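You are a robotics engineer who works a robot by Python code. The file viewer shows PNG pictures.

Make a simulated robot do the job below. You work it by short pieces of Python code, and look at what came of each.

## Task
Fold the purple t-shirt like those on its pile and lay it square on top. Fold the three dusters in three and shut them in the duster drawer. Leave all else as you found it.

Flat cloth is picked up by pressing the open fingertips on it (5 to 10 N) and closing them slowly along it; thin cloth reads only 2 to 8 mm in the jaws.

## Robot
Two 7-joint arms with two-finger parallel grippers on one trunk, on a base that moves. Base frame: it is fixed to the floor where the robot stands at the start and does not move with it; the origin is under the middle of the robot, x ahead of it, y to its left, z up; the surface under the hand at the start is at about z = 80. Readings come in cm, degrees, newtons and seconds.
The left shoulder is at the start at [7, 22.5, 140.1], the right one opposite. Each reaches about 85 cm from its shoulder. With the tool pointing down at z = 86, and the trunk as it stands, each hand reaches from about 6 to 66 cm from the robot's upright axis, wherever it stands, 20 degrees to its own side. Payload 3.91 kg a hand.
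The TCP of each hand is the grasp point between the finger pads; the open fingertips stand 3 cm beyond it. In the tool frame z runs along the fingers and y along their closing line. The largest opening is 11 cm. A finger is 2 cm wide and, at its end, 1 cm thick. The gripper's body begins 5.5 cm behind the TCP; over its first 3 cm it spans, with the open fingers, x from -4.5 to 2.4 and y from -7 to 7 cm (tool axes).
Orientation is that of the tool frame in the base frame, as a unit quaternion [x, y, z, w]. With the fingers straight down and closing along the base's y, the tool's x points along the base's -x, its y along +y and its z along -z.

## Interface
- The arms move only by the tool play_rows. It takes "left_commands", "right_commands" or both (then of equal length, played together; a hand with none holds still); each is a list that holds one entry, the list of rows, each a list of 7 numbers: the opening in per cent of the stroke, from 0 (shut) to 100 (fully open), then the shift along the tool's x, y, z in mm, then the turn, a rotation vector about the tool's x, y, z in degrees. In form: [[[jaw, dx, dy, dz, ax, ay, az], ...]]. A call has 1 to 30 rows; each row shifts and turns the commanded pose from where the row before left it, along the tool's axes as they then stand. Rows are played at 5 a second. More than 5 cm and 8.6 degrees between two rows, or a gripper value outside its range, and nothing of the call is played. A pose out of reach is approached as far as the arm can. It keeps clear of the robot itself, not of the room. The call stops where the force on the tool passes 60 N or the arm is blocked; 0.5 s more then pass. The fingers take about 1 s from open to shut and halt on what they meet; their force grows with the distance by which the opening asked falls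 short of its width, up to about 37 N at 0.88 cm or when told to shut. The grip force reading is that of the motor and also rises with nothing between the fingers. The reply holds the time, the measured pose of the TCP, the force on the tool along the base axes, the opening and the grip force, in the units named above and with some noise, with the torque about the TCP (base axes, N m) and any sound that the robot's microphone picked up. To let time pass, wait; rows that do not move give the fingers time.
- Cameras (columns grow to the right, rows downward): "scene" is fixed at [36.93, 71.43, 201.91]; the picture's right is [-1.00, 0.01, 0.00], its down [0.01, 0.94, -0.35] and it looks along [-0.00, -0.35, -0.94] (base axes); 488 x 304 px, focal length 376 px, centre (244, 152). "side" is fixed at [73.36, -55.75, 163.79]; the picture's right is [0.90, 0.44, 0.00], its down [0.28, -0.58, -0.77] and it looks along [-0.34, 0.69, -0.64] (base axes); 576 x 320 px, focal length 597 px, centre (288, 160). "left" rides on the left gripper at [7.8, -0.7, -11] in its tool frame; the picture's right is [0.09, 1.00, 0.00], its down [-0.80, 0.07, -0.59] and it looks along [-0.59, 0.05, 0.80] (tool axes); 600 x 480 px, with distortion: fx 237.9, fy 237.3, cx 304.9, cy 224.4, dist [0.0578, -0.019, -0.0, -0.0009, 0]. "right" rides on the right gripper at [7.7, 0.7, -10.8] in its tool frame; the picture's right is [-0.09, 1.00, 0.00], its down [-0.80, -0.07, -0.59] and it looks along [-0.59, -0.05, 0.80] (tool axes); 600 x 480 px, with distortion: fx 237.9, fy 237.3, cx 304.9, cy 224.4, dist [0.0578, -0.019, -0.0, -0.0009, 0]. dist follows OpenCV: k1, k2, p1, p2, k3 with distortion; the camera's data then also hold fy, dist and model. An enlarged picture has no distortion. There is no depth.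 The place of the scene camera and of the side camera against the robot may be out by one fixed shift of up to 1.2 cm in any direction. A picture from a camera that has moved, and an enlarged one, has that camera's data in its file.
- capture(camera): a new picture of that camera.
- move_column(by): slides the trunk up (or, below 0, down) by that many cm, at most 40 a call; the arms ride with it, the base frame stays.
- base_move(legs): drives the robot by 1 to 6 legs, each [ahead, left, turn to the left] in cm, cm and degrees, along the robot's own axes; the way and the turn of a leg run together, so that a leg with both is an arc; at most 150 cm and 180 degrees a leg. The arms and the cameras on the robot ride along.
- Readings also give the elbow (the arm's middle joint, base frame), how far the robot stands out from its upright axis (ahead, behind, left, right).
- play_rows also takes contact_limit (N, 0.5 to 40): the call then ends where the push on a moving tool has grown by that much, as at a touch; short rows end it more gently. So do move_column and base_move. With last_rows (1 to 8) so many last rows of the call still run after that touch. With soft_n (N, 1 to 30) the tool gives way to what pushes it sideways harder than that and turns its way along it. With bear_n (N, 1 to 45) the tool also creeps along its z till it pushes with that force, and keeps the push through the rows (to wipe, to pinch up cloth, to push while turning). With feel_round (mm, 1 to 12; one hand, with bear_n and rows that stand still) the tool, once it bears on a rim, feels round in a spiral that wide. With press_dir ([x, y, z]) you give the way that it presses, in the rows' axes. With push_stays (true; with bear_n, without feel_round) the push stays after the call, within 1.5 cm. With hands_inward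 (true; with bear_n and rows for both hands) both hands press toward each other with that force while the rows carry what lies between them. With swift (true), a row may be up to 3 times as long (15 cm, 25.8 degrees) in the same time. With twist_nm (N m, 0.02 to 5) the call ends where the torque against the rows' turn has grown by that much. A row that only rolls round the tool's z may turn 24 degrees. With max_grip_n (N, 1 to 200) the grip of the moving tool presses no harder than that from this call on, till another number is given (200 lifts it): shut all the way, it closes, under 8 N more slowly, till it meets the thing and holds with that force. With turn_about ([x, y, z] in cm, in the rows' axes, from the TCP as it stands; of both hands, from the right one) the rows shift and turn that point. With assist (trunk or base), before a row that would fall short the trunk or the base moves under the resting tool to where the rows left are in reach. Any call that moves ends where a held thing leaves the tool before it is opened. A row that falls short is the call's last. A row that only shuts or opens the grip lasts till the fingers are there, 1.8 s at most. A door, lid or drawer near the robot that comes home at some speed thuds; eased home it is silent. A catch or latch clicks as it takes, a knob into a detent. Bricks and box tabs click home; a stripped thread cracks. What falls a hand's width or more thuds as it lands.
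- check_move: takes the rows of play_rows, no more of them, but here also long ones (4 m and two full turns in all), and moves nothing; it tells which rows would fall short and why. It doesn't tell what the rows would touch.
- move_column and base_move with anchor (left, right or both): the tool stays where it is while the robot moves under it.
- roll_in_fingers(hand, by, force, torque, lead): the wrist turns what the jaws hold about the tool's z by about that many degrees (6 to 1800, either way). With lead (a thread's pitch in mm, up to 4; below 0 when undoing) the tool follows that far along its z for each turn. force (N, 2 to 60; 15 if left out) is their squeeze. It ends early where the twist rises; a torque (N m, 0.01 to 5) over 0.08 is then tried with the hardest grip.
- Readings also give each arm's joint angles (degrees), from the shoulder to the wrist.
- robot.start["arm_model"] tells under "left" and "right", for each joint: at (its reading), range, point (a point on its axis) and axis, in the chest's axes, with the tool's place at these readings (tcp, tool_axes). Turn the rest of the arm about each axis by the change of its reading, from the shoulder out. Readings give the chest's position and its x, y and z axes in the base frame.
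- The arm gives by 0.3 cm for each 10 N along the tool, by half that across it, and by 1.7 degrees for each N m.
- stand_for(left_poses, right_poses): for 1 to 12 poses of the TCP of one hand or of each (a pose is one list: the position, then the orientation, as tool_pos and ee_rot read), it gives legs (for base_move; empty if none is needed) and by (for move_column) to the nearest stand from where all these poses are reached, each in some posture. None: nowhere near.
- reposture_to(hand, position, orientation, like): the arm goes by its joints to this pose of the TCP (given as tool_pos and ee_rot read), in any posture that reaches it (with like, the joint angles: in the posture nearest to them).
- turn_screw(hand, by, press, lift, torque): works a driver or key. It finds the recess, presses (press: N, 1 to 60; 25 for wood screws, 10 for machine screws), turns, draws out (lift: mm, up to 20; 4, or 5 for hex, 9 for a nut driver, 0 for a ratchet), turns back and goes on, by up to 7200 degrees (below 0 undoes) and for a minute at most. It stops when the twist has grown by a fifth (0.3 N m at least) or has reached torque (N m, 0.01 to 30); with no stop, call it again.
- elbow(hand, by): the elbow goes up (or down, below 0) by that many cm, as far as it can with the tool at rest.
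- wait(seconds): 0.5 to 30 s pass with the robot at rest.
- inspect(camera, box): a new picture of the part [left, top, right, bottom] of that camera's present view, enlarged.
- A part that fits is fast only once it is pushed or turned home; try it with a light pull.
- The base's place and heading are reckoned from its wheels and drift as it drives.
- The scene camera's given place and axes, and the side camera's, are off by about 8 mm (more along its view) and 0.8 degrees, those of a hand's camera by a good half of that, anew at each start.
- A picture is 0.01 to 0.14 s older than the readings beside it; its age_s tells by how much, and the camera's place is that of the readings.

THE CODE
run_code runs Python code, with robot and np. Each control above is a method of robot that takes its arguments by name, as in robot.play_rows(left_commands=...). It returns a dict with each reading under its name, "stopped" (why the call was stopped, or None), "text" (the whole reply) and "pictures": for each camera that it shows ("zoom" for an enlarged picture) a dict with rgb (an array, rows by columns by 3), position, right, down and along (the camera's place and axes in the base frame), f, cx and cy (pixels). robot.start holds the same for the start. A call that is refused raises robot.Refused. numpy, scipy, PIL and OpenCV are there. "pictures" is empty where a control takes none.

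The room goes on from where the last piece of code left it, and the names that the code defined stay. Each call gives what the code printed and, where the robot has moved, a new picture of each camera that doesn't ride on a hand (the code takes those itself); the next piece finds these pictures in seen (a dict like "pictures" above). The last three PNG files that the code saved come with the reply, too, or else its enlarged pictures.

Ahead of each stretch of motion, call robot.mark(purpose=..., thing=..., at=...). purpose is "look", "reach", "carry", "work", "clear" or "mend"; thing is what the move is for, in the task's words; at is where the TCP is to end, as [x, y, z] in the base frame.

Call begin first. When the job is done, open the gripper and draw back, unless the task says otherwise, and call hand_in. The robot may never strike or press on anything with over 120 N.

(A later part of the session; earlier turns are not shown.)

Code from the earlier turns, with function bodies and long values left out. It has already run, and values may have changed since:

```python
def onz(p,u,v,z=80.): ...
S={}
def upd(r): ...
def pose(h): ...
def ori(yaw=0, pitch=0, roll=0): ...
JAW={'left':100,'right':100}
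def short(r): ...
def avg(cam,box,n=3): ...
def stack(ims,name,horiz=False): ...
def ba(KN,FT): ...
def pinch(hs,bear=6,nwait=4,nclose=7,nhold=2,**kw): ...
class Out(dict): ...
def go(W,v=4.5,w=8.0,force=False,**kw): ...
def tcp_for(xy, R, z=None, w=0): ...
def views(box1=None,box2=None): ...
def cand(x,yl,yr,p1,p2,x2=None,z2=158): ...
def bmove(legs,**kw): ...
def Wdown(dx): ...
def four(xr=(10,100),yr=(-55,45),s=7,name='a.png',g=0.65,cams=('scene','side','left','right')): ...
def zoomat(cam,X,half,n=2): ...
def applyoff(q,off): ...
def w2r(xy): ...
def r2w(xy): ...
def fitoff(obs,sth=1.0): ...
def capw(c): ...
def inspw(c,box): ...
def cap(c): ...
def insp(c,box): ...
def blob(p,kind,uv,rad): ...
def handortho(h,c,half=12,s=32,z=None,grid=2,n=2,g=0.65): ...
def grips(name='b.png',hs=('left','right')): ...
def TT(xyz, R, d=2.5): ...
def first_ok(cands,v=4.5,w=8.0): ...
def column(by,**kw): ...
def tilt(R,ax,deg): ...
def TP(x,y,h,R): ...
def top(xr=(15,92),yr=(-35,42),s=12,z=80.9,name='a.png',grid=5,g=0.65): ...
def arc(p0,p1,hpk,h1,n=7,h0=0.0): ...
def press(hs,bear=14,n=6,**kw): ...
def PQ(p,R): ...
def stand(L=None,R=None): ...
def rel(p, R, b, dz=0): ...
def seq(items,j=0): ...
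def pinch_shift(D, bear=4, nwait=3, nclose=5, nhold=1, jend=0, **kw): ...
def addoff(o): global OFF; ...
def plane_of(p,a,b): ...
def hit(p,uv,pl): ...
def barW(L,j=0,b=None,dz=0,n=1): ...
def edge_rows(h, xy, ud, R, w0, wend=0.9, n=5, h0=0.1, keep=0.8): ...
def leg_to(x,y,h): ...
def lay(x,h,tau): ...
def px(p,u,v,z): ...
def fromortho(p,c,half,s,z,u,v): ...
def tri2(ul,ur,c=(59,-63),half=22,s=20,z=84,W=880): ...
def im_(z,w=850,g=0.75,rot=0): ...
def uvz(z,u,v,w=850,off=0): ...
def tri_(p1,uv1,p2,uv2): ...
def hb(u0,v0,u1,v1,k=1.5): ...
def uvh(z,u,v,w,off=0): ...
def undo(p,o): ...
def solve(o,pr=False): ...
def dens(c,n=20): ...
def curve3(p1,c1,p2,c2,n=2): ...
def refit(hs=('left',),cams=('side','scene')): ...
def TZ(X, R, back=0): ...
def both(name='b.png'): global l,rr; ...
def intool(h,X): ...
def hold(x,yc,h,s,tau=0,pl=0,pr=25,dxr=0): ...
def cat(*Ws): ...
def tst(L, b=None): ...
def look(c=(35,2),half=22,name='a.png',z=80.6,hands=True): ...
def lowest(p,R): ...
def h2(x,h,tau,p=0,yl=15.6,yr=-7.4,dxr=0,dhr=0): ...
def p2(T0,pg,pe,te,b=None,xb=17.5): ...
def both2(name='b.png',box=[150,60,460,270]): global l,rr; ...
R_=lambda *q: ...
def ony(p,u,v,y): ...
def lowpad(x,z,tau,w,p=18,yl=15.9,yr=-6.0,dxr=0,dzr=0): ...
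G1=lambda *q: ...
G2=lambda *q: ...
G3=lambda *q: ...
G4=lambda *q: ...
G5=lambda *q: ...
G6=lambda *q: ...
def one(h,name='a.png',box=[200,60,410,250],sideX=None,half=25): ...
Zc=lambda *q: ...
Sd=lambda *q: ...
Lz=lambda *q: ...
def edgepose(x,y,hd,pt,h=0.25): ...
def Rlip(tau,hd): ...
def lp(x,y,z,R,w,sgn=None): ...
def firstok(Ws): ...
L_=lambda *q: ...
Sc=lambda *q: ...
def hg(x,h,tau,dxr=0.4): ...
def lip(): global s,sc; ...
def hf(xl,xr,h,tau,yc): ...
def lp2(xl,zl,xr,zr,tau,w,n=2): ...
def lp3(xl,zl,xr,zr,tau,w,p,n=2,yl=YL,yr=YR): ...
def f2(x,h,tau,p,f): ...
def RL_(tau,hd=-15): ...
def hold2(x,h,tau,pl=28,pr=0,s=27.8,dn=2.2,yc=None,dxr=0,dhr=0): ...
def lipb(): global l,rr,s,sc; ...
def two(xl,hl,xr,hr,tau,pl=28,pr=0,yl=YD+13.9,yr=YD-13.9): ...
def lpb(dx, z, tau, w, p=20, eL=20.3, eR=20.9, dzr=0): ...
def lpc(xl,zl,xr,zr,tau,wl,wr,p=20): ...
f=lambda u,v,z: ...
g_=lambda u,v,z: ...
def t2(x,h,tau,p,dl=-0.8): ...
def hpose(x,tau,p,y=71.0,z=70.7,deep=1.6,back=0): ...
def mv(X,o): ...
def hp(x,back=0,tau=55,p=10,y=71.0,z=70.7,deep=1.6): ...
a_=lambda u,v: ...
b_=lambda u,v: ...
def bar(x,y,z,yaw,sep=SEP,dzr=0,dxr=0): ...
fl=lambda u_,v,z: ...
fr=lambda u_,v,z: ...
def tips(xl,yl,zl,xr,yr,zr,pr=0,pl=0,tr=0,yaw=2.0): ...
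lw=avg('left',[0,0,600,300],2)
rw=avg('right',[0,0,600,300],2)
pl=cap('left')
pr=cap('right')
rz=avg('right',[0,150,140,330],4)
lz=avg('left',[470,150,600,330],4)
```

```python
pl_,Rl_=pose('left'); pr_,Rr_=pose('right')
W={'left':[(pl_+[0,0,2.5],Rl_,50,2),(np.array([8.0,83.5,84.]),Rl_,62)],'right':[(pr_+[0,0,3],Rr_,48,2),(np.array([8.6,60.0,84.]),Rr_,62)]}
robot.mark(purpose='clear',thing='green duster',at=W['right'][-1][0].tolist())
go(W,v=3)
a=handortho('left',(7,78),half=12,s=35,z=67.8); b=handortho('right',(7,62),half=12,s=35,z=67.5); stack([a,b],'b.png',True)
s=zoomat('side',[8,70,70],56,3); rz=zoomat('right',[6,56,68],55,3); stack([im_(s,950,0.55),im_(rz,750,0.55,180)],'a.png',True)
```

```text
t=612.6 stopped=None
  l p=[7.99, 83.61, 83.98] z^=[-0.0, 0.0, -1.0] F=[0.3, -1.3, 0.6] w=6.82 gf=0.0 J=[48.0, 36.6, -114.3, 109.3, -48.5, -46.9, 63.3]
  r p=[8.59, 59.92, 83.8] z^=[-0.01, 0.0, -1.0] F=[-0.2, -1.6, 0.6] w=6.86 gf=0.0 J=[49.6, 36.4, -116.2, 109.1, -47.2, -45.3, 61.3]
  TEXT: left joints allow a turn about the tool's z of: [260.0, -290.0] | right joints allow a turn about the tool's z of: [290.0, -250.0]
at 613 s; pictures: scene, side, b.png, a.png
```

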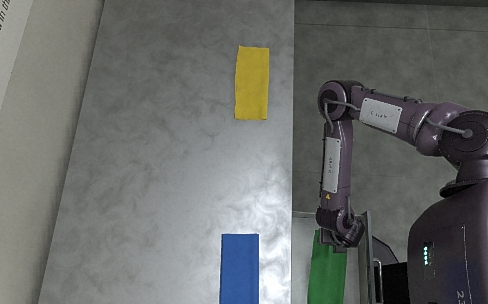

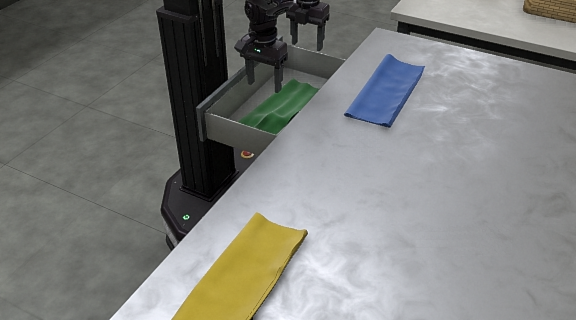

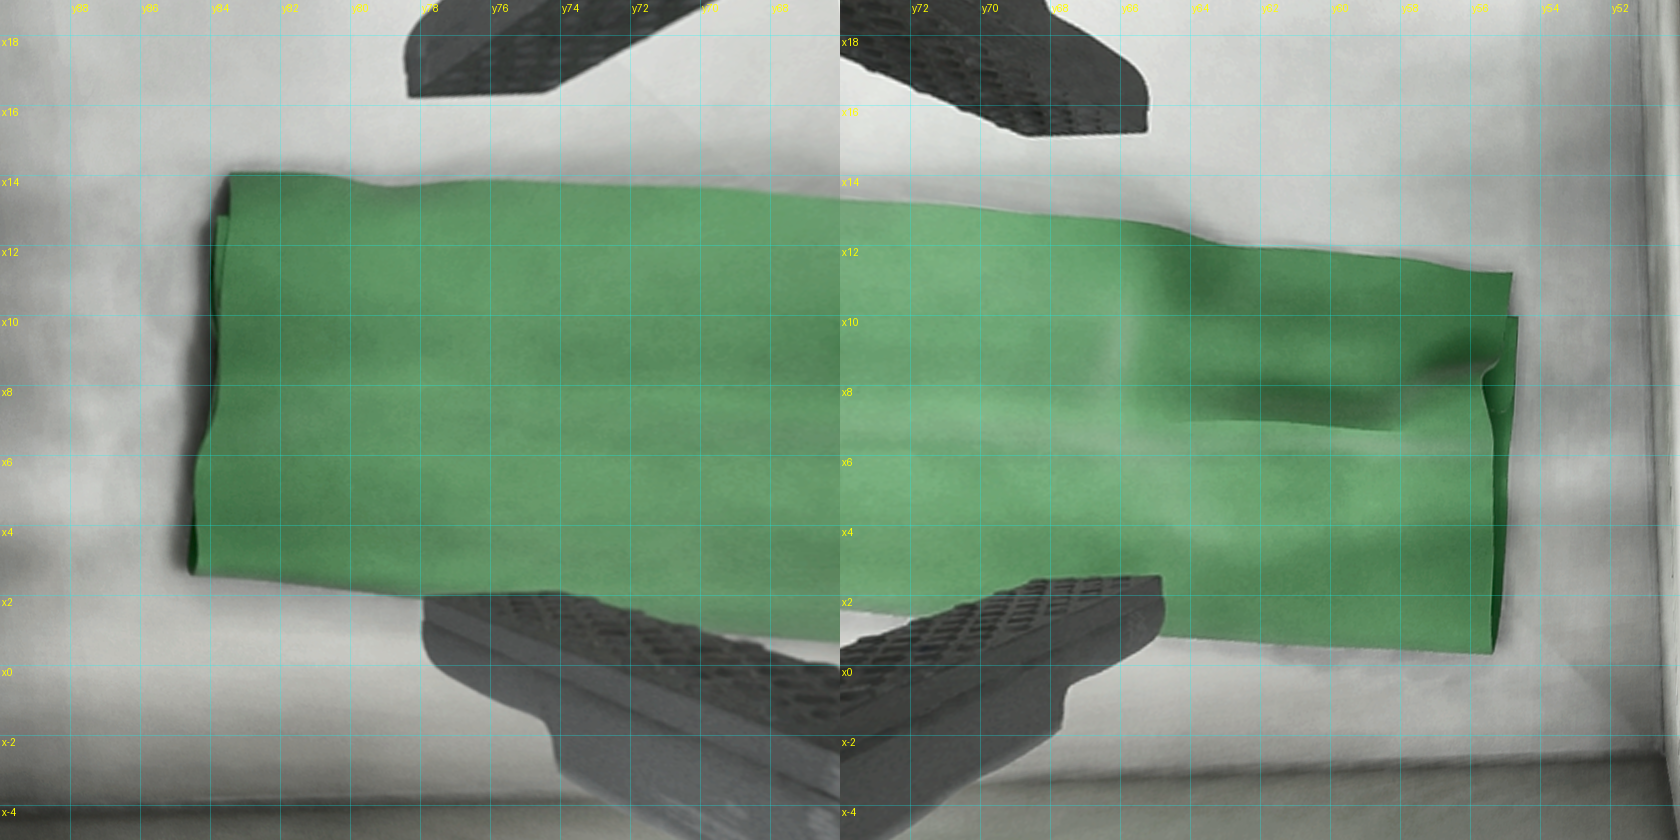

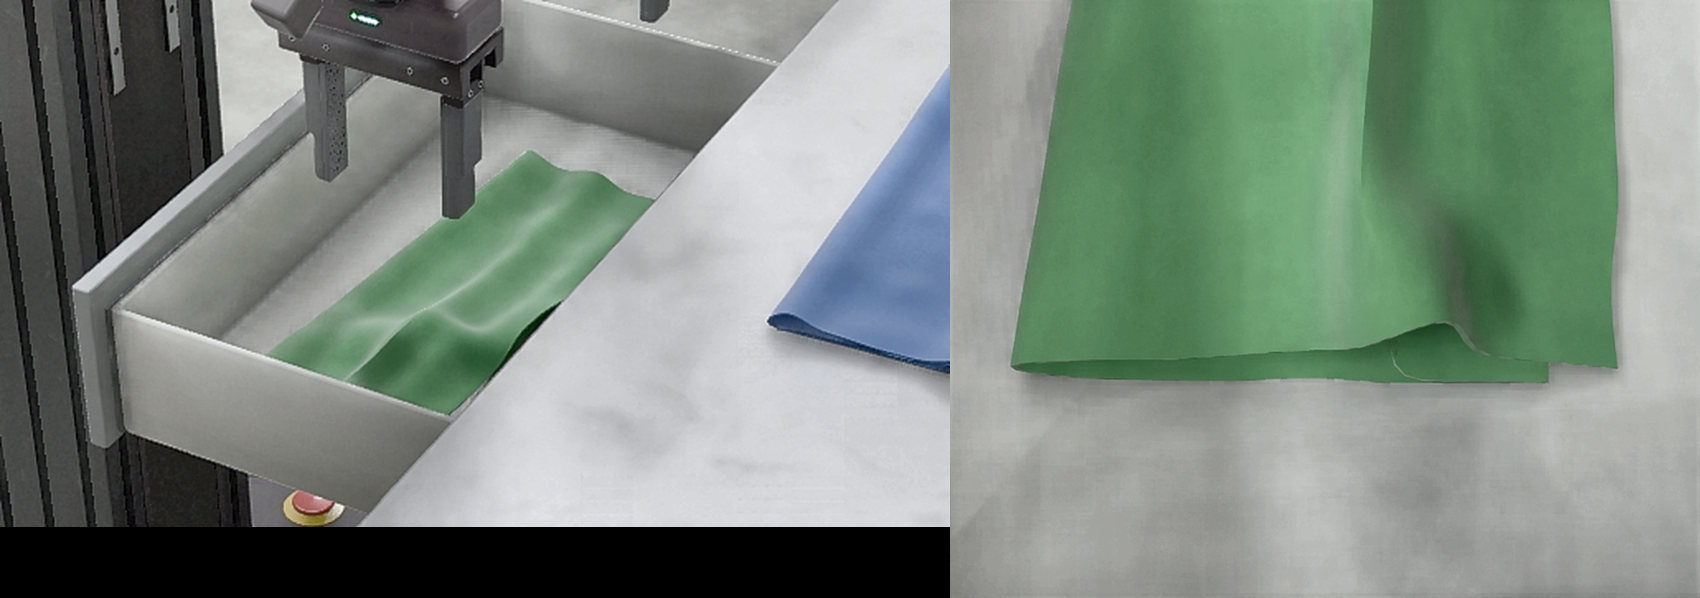

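```python
Rs=ori(90-3)
W={'right':[(TZ([7.3,59.8,70.5],Rs),Rs,23),(TZ([7.3,59.8,67.8],Rs),Rs,23,3)]}
robot.mark(purpose='mend',thing='green duster',at=W['right'][-1][0].tolist())
go(W,v=3)
rows=[[float(j),0,0,0,0,0,0] for j in (23,23,23,23,29,35,41,47,53,53,53)]
r=upd(robot.play_rows(right_commands=[rows],bear_n=7)); JAW['right']=53; print(short(r))
s=zoomat('side',[8,70,70],56,3); rz=avg('right',[190,60,470,240],3); stack([im_(s,850,0.55),im_(rz,850,0.55,180)],'a.png',True)
```

```text
t=614.5 stopped=None
  l p=[7.99, 83.63, 83.93] z^=[-0.0, 0.0, -1.0] F=[0.1, -1.4, 1.0] w=6.82 gf=0.1 J=[48.0, 36.6, -114.3, 109.2, -48.4, -46.8, 63.2]
  r p=[7.35, 59.72, 70.83] z^=[0.0, -0.0, -1.0] F=[-1.5, -2.0, 0.9] w=3.7 gf=0.1 J=[37.9, 25.4, -121.7, 81.0, -25.7, -37.7, 50.6]
  TEXT: right joints allow a turn about the tool's z of: [260.0, -240.0]
t=617.0 stopped=None
  l p=[7.97, 83.65, 83.91] z^=[-0.0, 0.0, -1.0] F=[0.1, -1.3, 1.1] w=6.82 gf=0.1 J=[48.0, 36.6, -114.4, 109.2, -48.4, -46.8, 63.1]
  r p=[7.44, 59.84, 70.44] z^=[0.0, -0.0, -1.0] F=[1.0, -0.5, 6.8] w=5.83 gf=0.0 J=[37.4, 24.9, -121.4, 79.8, -25.4, -37.3, 50.2]
at 617 s; pictures: scene, side, a.png
```

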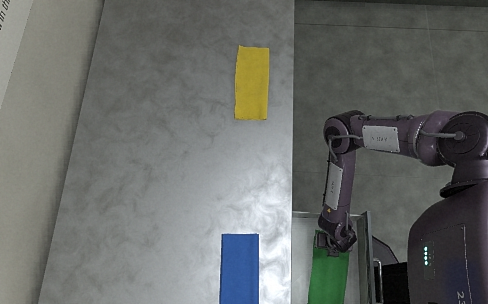

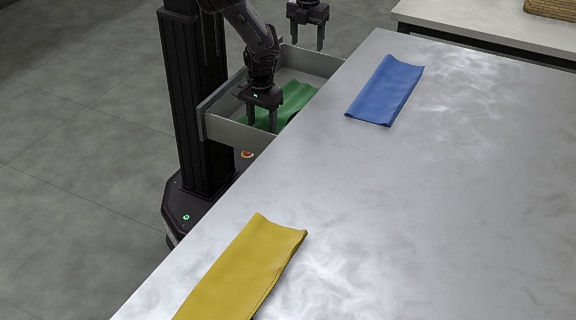

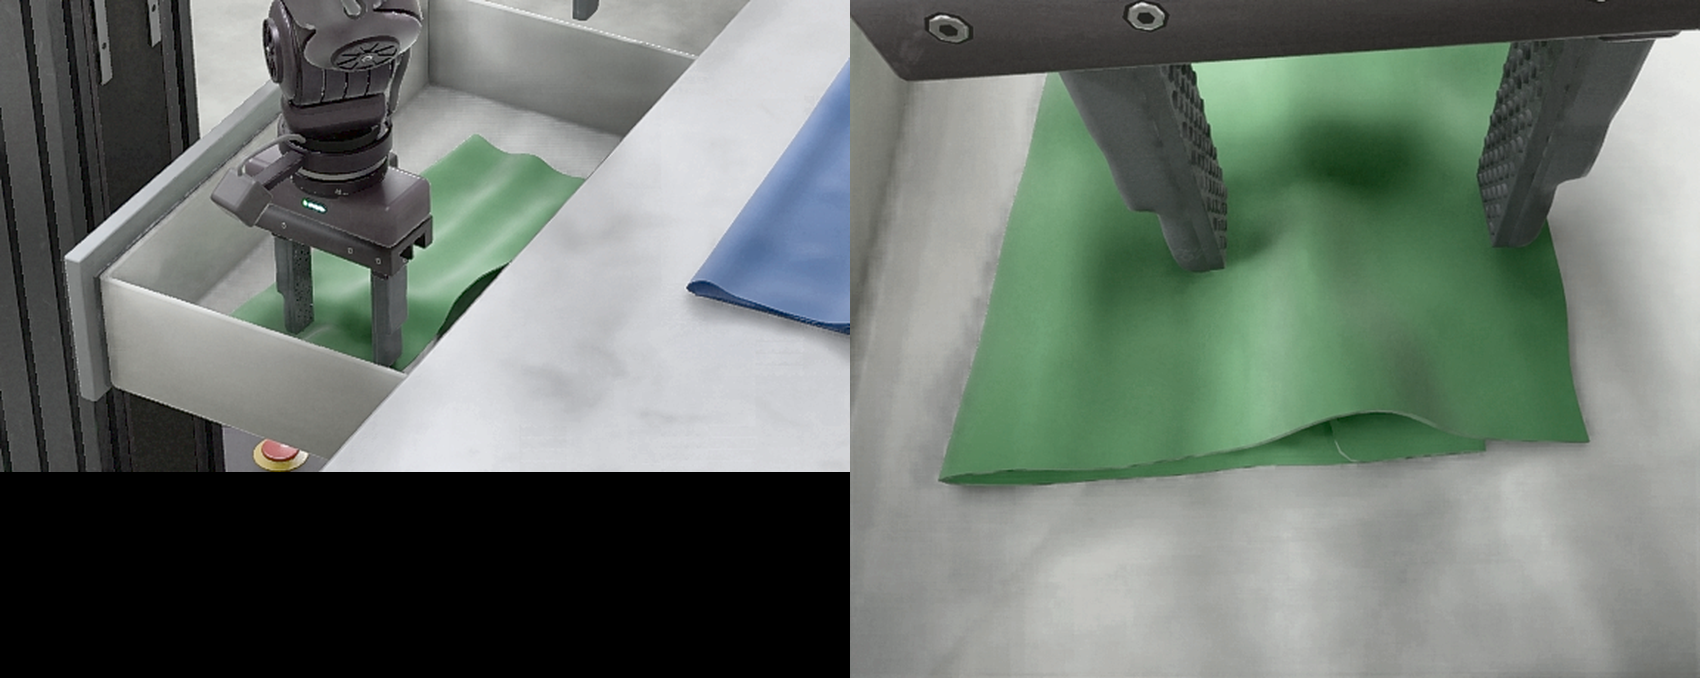

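```python
Rl0=ori(-90+2); Rr0=ori(90+2); pr_,Rr_=pose('right')
W={'left':[None,(np.array([9.0,84.5,87.]),Rl0,64),(np.array([22,85.5,90.5]),Rl0,64),(TP(35.8,86.1,5,Rl0),Rl0,64)],
   'right':[(pr_+[0,0,3],Rr_,56),(np.array([9.5,61,87.]),Rr0,64),(np.array([22.5,62,90.5]),Rr0,64),(TP(36.8,62.9,5,Rr0),Rr0,64)]}
robot.mark(purpose='reach',thing='blue duster',at=W['right'][-1][0].tolist())
go(W,v=4)
a=handortho('left',(36,85),half=11,s=38,z=80.8); b=handortho('right',(36,63),half=11,s=38,z=80.8); stack([a,b],'b.png',True)
s=zoomat('side',[8,70,70],56,3); sc=zoomat('scene',[8,64,70],36,3); stack([im_(s,1000,0.55),im_(sc,700,0.55)],'a.png',True)
print(S['left_elbow'],S['right_elbow'])
```

```text
t=620.8 stopped=None
  l p=[35.8, 85.97, 88.39] z^=[0.01, 0.0, -1.0] F=[1.7, 0.4, 1.3] w=7.11 gf=0.2 J=[65.3, 26.8, -101.2, 74.7, -61.9, -15.8, 46.8]
  r p=[36.75, 62.72, 88.17] z^=[0.01, 0.0, -1.0] F=[-1.5, -1.8, 0.4] w=7.04 gf=0.0 J=[63.8, 20.5, -98.9, 69.6, -63.7, -16.9, 46.7]
  TEXT: left joints allow a turn about the tool's z of: [240.0, -300.0] | right joints allow a turn about the tool's z of: [280.0, -250.0]
[19.8, 106.4, 128.1] [21.9, 41.0, 127.1]
at 621 s; pictures: scene, side, b.png, a.png
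```

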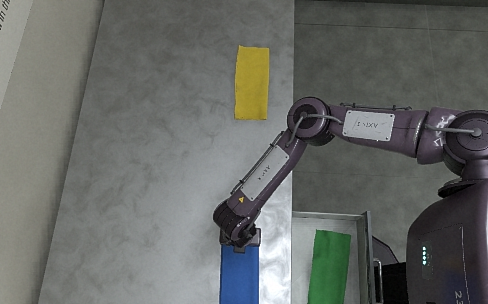

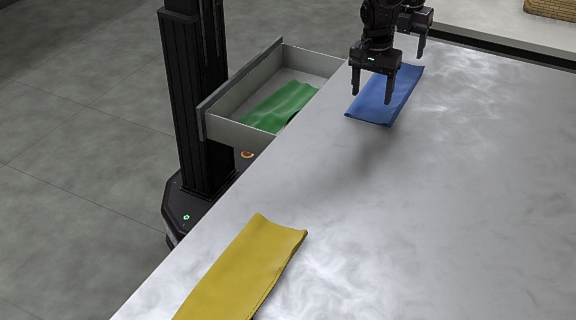

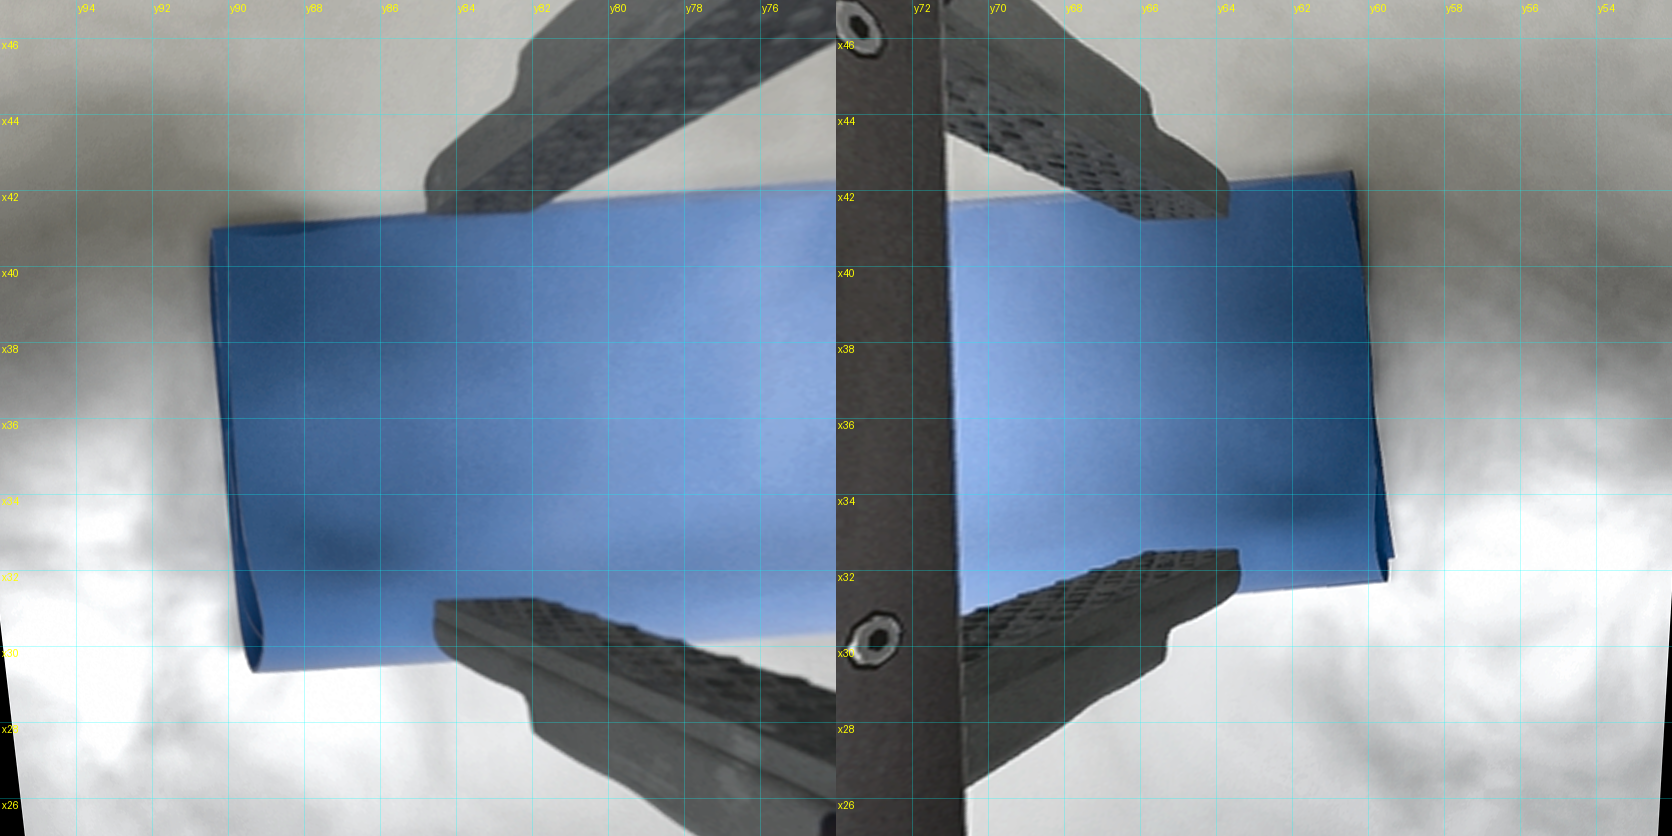

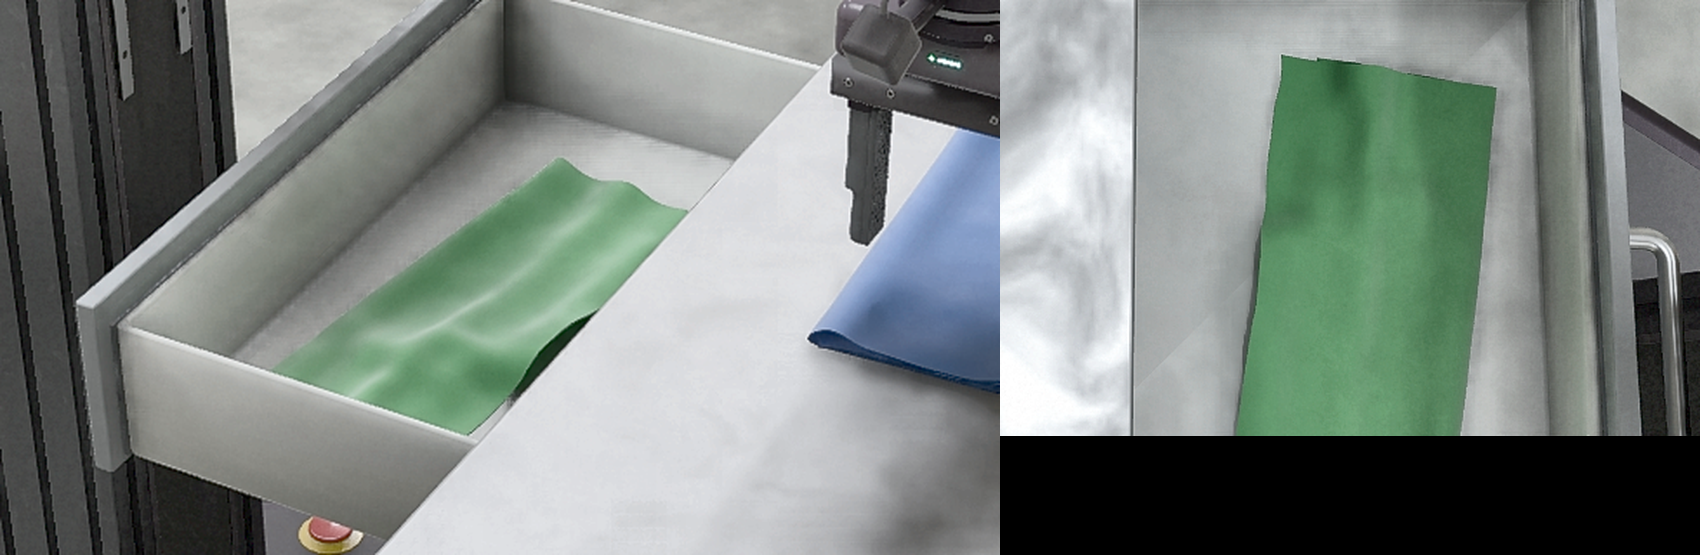

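```python
Rl0=ori(-90+3.3); Rr0=ori(90+3.3)
W={'left':[(TP(35.5,86.6,2.4,Rl0),Rl0,64),(TP(35.5,86.6,0.7,Rl0),Rl0,64,2)],'right':[(TP(36.75,63.4,2.4,Rr0),Rr0,64),(TP(36.75,63.4,0.7,Rr0),Rr0,64,2)]}
robot.mark(purpose='reach',thing='blue duster',at=W['right'][-1][0].tolist())
go(W,v=2.0)
r=pinch(['left','right'],bear=8,nwait=4,nclose=9,nhold=4,max_grip_n=15)
both2('b.png',[150,10,460,260])
s=zoomat('side',[36,72,81],70,2); im_(s,1100,0.6).save('a.png')
```

```text
t=622.8 stopped=None
  l p=[35.57, 86.63, 84.15] z^=[-0.0, -0.0, -1.0] F=[0.7, -0.3, 1.8] w=7.11 gf=0.0 J=[61.1, 24.1, -102.4, 66.8, -57.2, -14.9, 43.5]
  r p=[36.68, 63.45, 84.06] z^=[-0.01, -0.0, -1.0] F=[-1.1, 0.4, -0.4] w=7.04 gf=0.2 J=[60.3, 15.5, -101.0, 60.0, -59.2, -15.4, 40.6]
  TEXT: left joints allow a turn about the tool's z of: [240.0, -280.0] | right joints allow a turn about the tool's z of: [270.0, -240.0]
t=634.6 stopped=None
  l p=[35.59, 86.51, 83.48] z^=[-0.01, -0.0, -1.0] F=[-1.8, -1.3, 8.9] w=0.86 gf=14.0 J=[60.2, 23.0, -102.2, 64.5, -56.6, -14.2, 42.1]
  r p=[36.77, 63.49, 83.38] z^=[-0.01, -0.0, -1.0] F=[-1.3, 0.2, 7.7] w=1.25 gf=13.3 J=[59.5, 14.2, -101.0, 57.4, -58.5, -15.1, 39.5]
  TEXT: left joints allow a turn about the tool's z of: [240.0, -280.0] | right joints allow a turn about the tool's z of: [270.0, -240.0]
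at 635 s; pictures: scene, side, b.png, a.png
```

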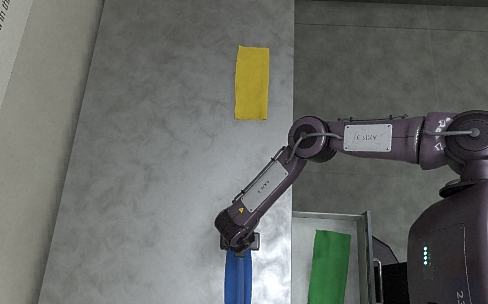

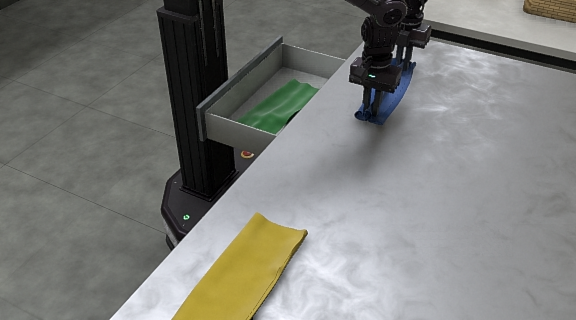

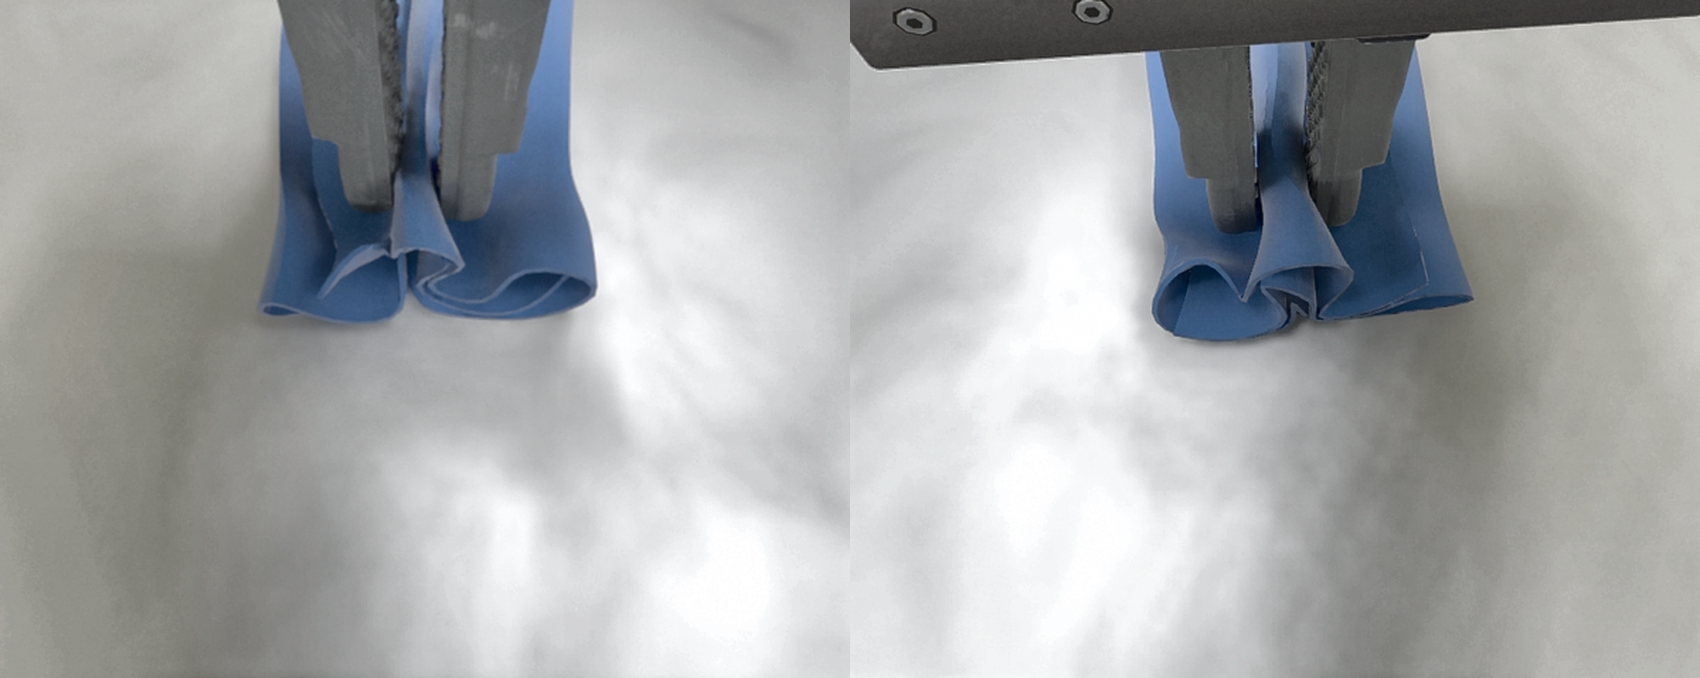

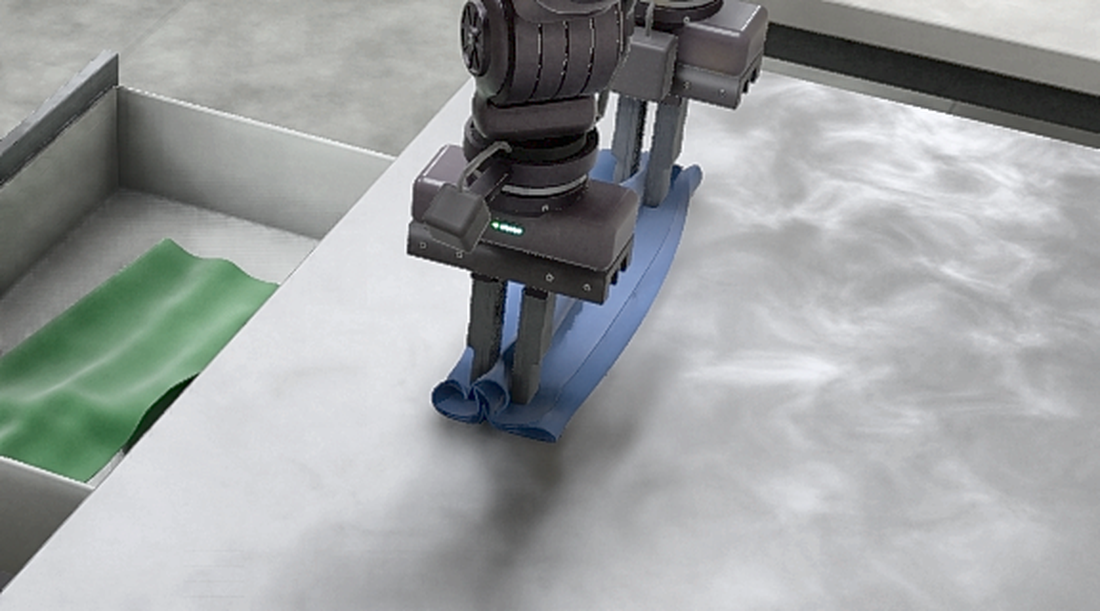

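```python
pl_,Rl_=pose('left'); pr_,Rr_=pose('right'); SEP=float(np.linalg.norm(pl_-pr_)); print(SEP)
W0={'left':[(pl_+[0,0,2.2],Rl_,0,3)],'right':[(pr_+[0,0,2.3],Rr_,0,3)]}
W=cat(W0,barW([bar(34.5,74.7,87.5,2.8,SEP),bar(24,73,88.5,0,SEP),bar(11,70.6,86,-3.5,SEP),bar(6.9,69.7,79,-5.5,SEP),bar(6.9,69.7,73.5,-5.5,SEP)]))
robot.mark(purpose='carry',thing='blue duster',at=W['right'][-1][0].tolist())
go(W,v=2.8)
both2('b.png',[150,0,460,250])
s=zoomat('side',[8,70,72],56,3); sc=zoomat('scene',[8,64,70],36,3); stack([im_(s,1000,0.55),im_(sc,700,0.55)],'a.png',True)
```

```text
23.050440342865475
t=639.3 stopped=None
  l p=[7.95, 81.14, 76.15] z^=[0.0, 0.01, -1.0] F=[-0.4, -1.6, 2.4] w=0.59 gf=12.4 J=[43.5, 25.4, -119.5, 91.1, -37.0, -42.2, 50.0]
  r p=[5.68, 58.07, 76.09] z^=[-0.0, -0.0, -1.0] F=[-1.7, -1.2, 0.3] w=1.08 gf=12.0 J=[39.7, 35.1, -119.2, 96.3, -28.6, -44.7, 52.4]
  TEXT: left joints allow a turn about the tool's z of: [240.0, -280.0] | right joints allow a turn about the tool's z of: [270.0, -250.0]
at 640 s; pictures: scene, side, b.png, a.png
```

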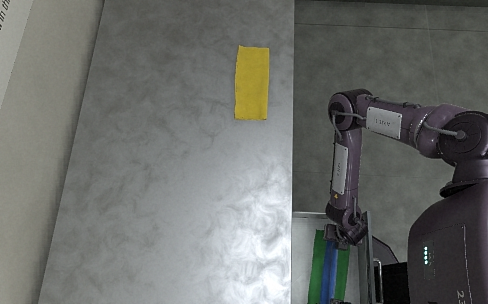

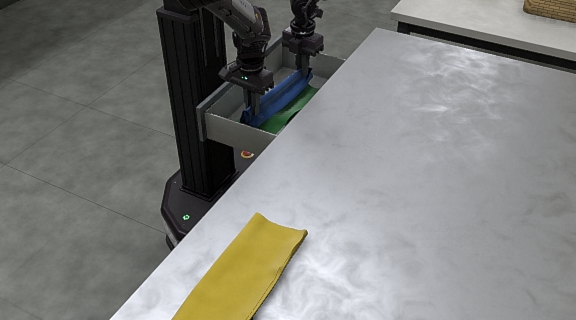

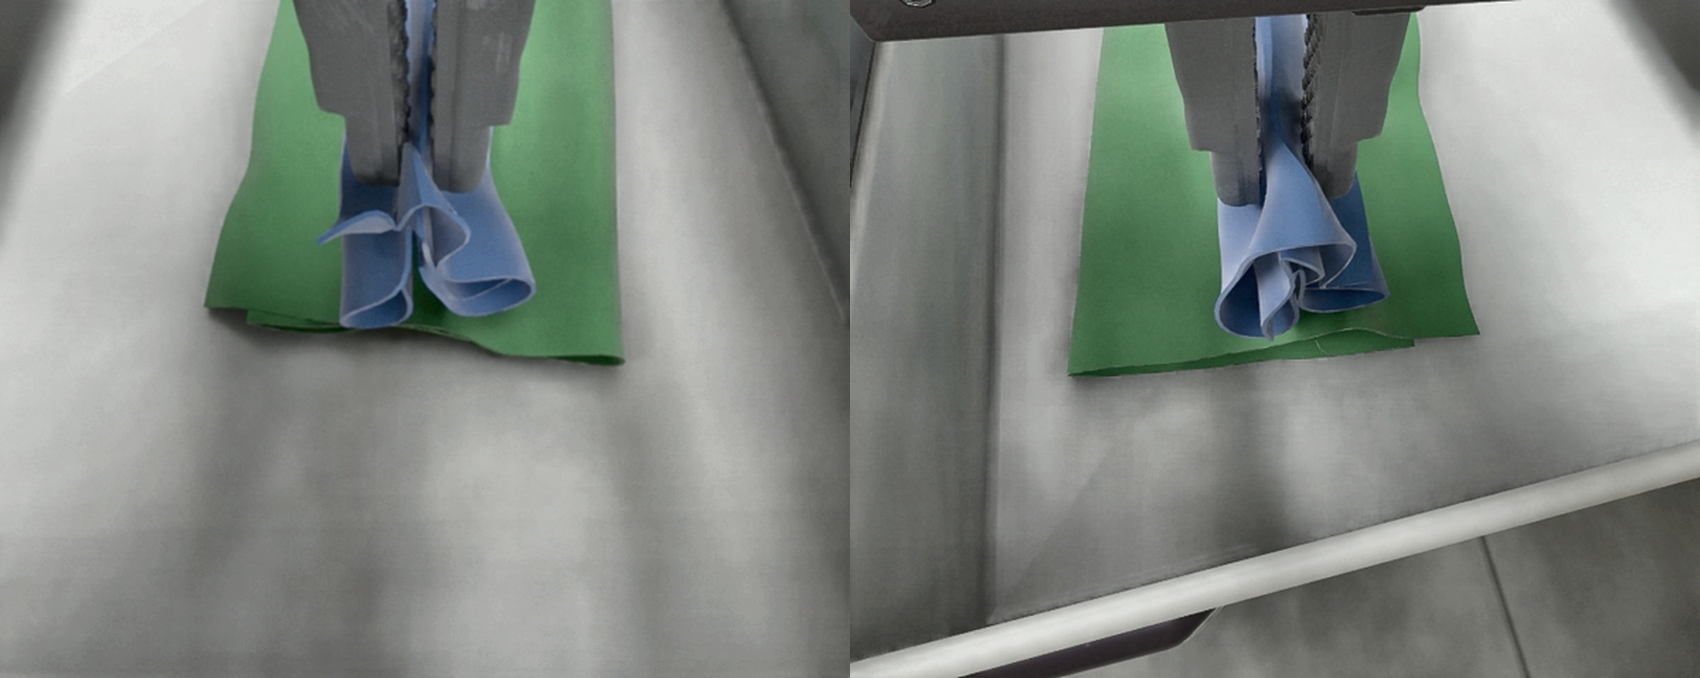

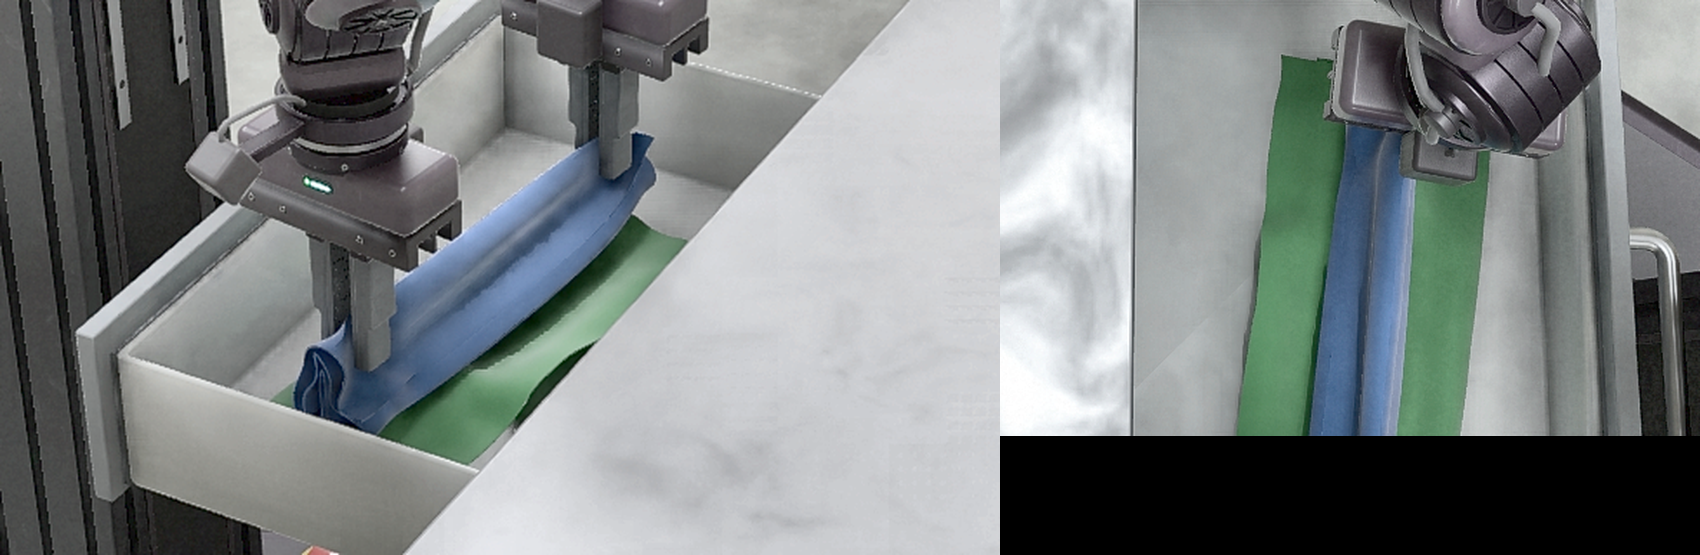

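```python
W=barW([bar(6.9,69.7,69.3,-5.5,SEP)],n=8)
robot.mark(purpose='carry',thing='blue duster',at=W['right'][-1][0].tolist())
go(W,v=1.0,contact_limit=8)
both2('b.png',[150,0,460,250])
s=zoomat('side',[8,70,72],56,3); sc=zoomat('scene',[8,64,70],36,3); stack([im_(s,1000,0.55),im_(sc,700,0.55)],'a.png',True)
```

```text
t=642.2 stopped=None
  l p=[8.04, 81.26, 72.28] z^=[0.0, -0.0, -1.0] F=[-0.9, -0.9, 0.8] w=0.57 gf=12.0 J=[40.4, 22.1, -121.3, 82.0, -30.8, -38.2, 45.0]
  r p=[5.83, 58.26, 72.36] z^=[0.01, -0.0, -1.0] F=[-0.7, -0.9, 0.3] w=1.08 gf=12.9 J=[36.5, 30.9, -119.8, 87.1, -23.9, -41.4, 49.7]
  TEXT: left joints allow a turn about the tool's z of: [240.0, -270.0] | right joints allow a turn about the tool's z of: [260.0, -250.0]
at 642 s; pictures: scene, side, b.png, a.png
```

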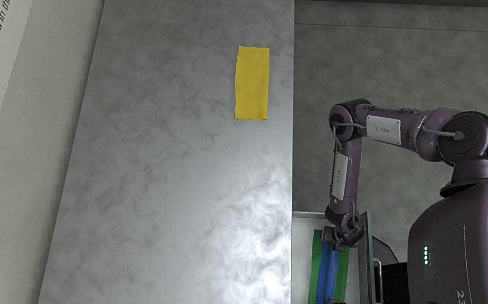

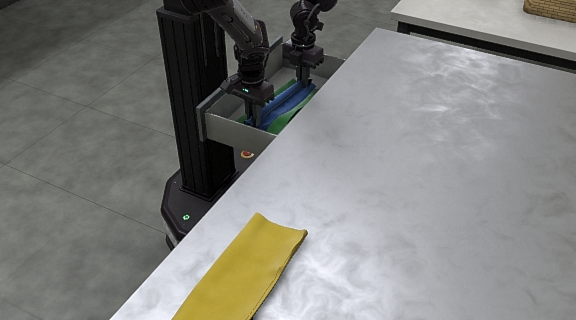

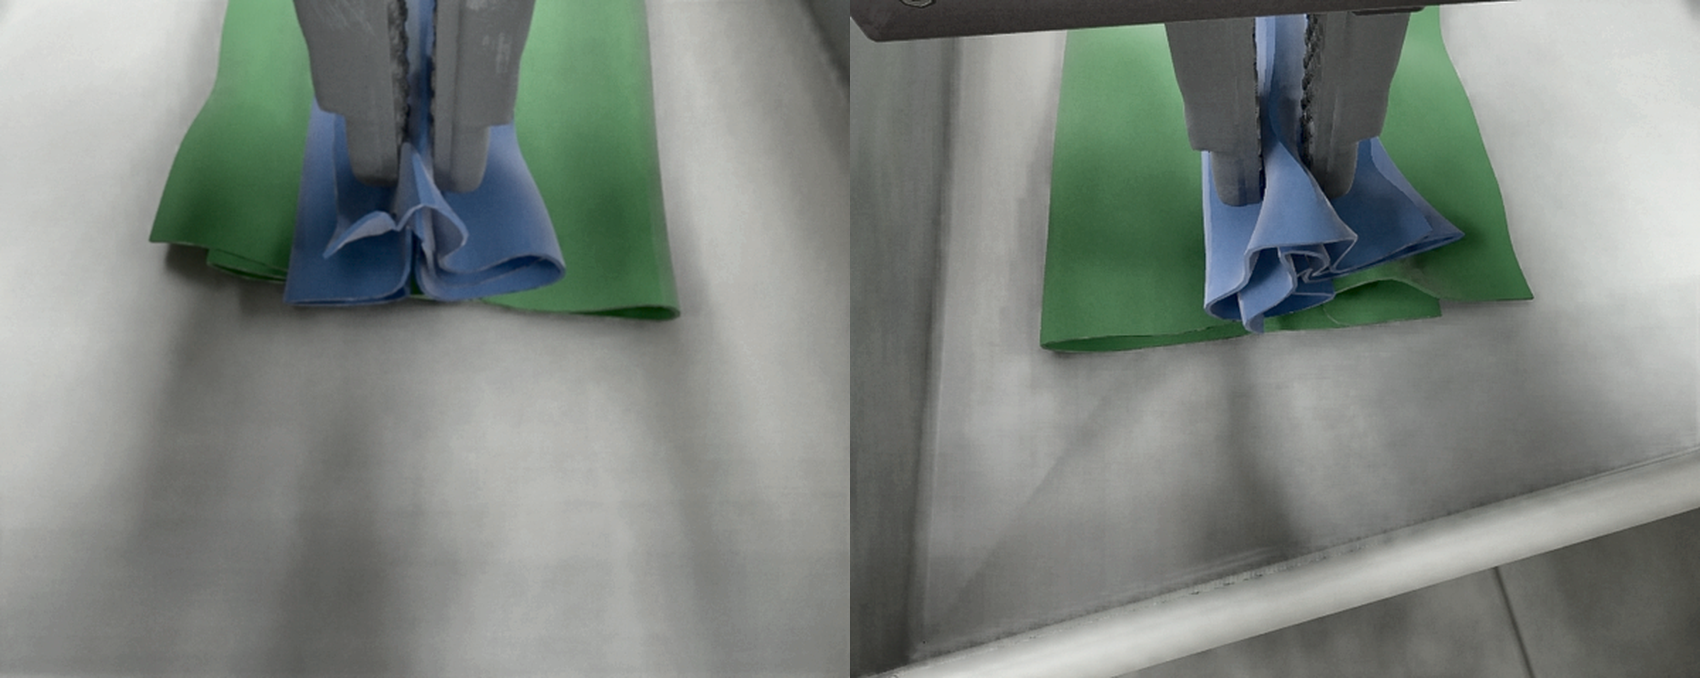

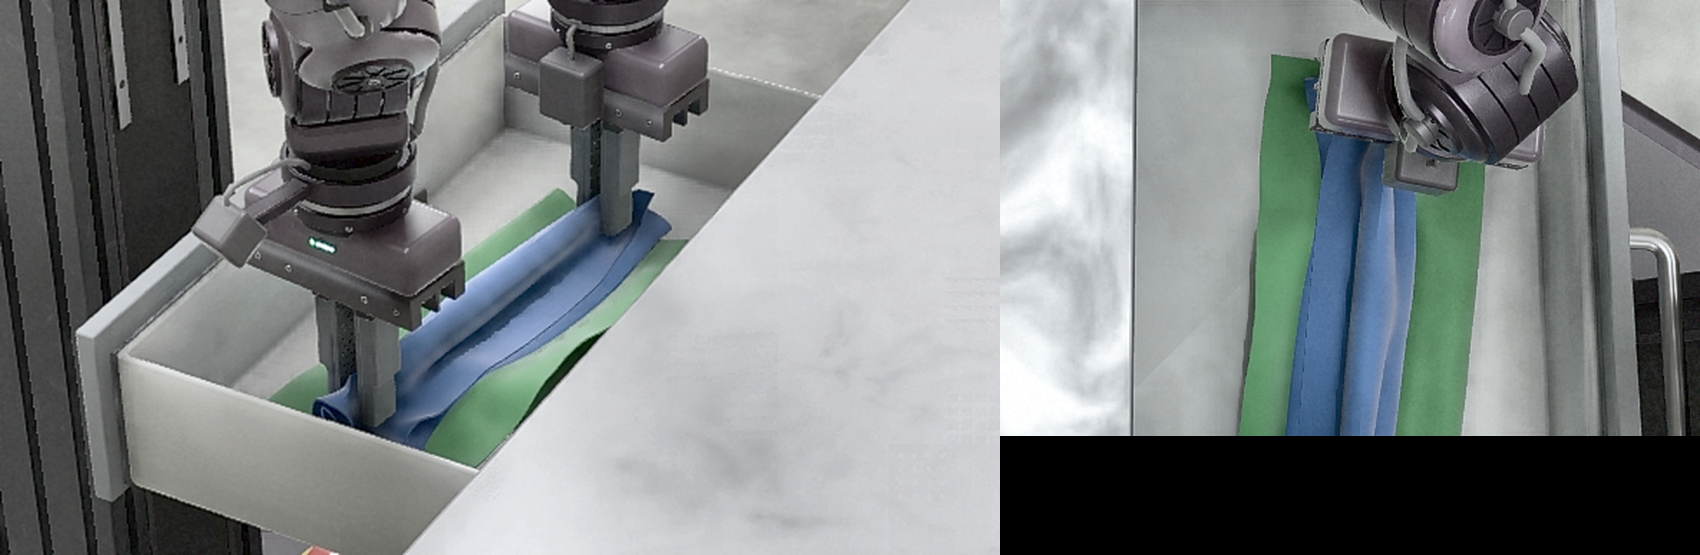

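```python
pr_,Rr_=pose('right'); pl_,Rl_=pose('left')
W={'right':[(pr_+[1.7,0,0.1],ori(90-2),0,5)],'left':[(pl_,ori(-90-2),0,5)]}
robot.mark(purpose='work',thing='blue duster',at=W['right'][-1][0].tolist())
go(W,v=1.0)
both2('b.png',[190,40,420,200])
s=zoomat('side',[8,70,72],56,3); sc=zoomat('scene',[8,64,70],36,3); stack([im_(s,1000,0.55),im_(sc,700,0.55)],'a.png',True)
```

```text
t=643.6 stopped=None
  l p=[8.02, 81.33, 72.28] z^=[0.0, -0.0, -1.0] F=[-1.0, 0.7, 1.1] w=0.57 gf=12.6 J=[39.5, 22.9, -119.9, 82.1, -30.5, -38.9, 47.2]
  r p=[7.55, 58.29, 72.4] z^=[0.0, 0.0, -1.0] F=[-2.0, -1.5, 0.8] w=1.08 gf=12.7 J=[38.3, 30.5, -119.5, 86.1, -25.8, -39.1, 47.1]
  TEXT: left joints allow a turn about the tool's z of: [240.0, -270.0] | right joints allow a turn about the tool's z of: [270.0, -240.0]
at 644 s; pictures: scene, side, b.png, a.png
```

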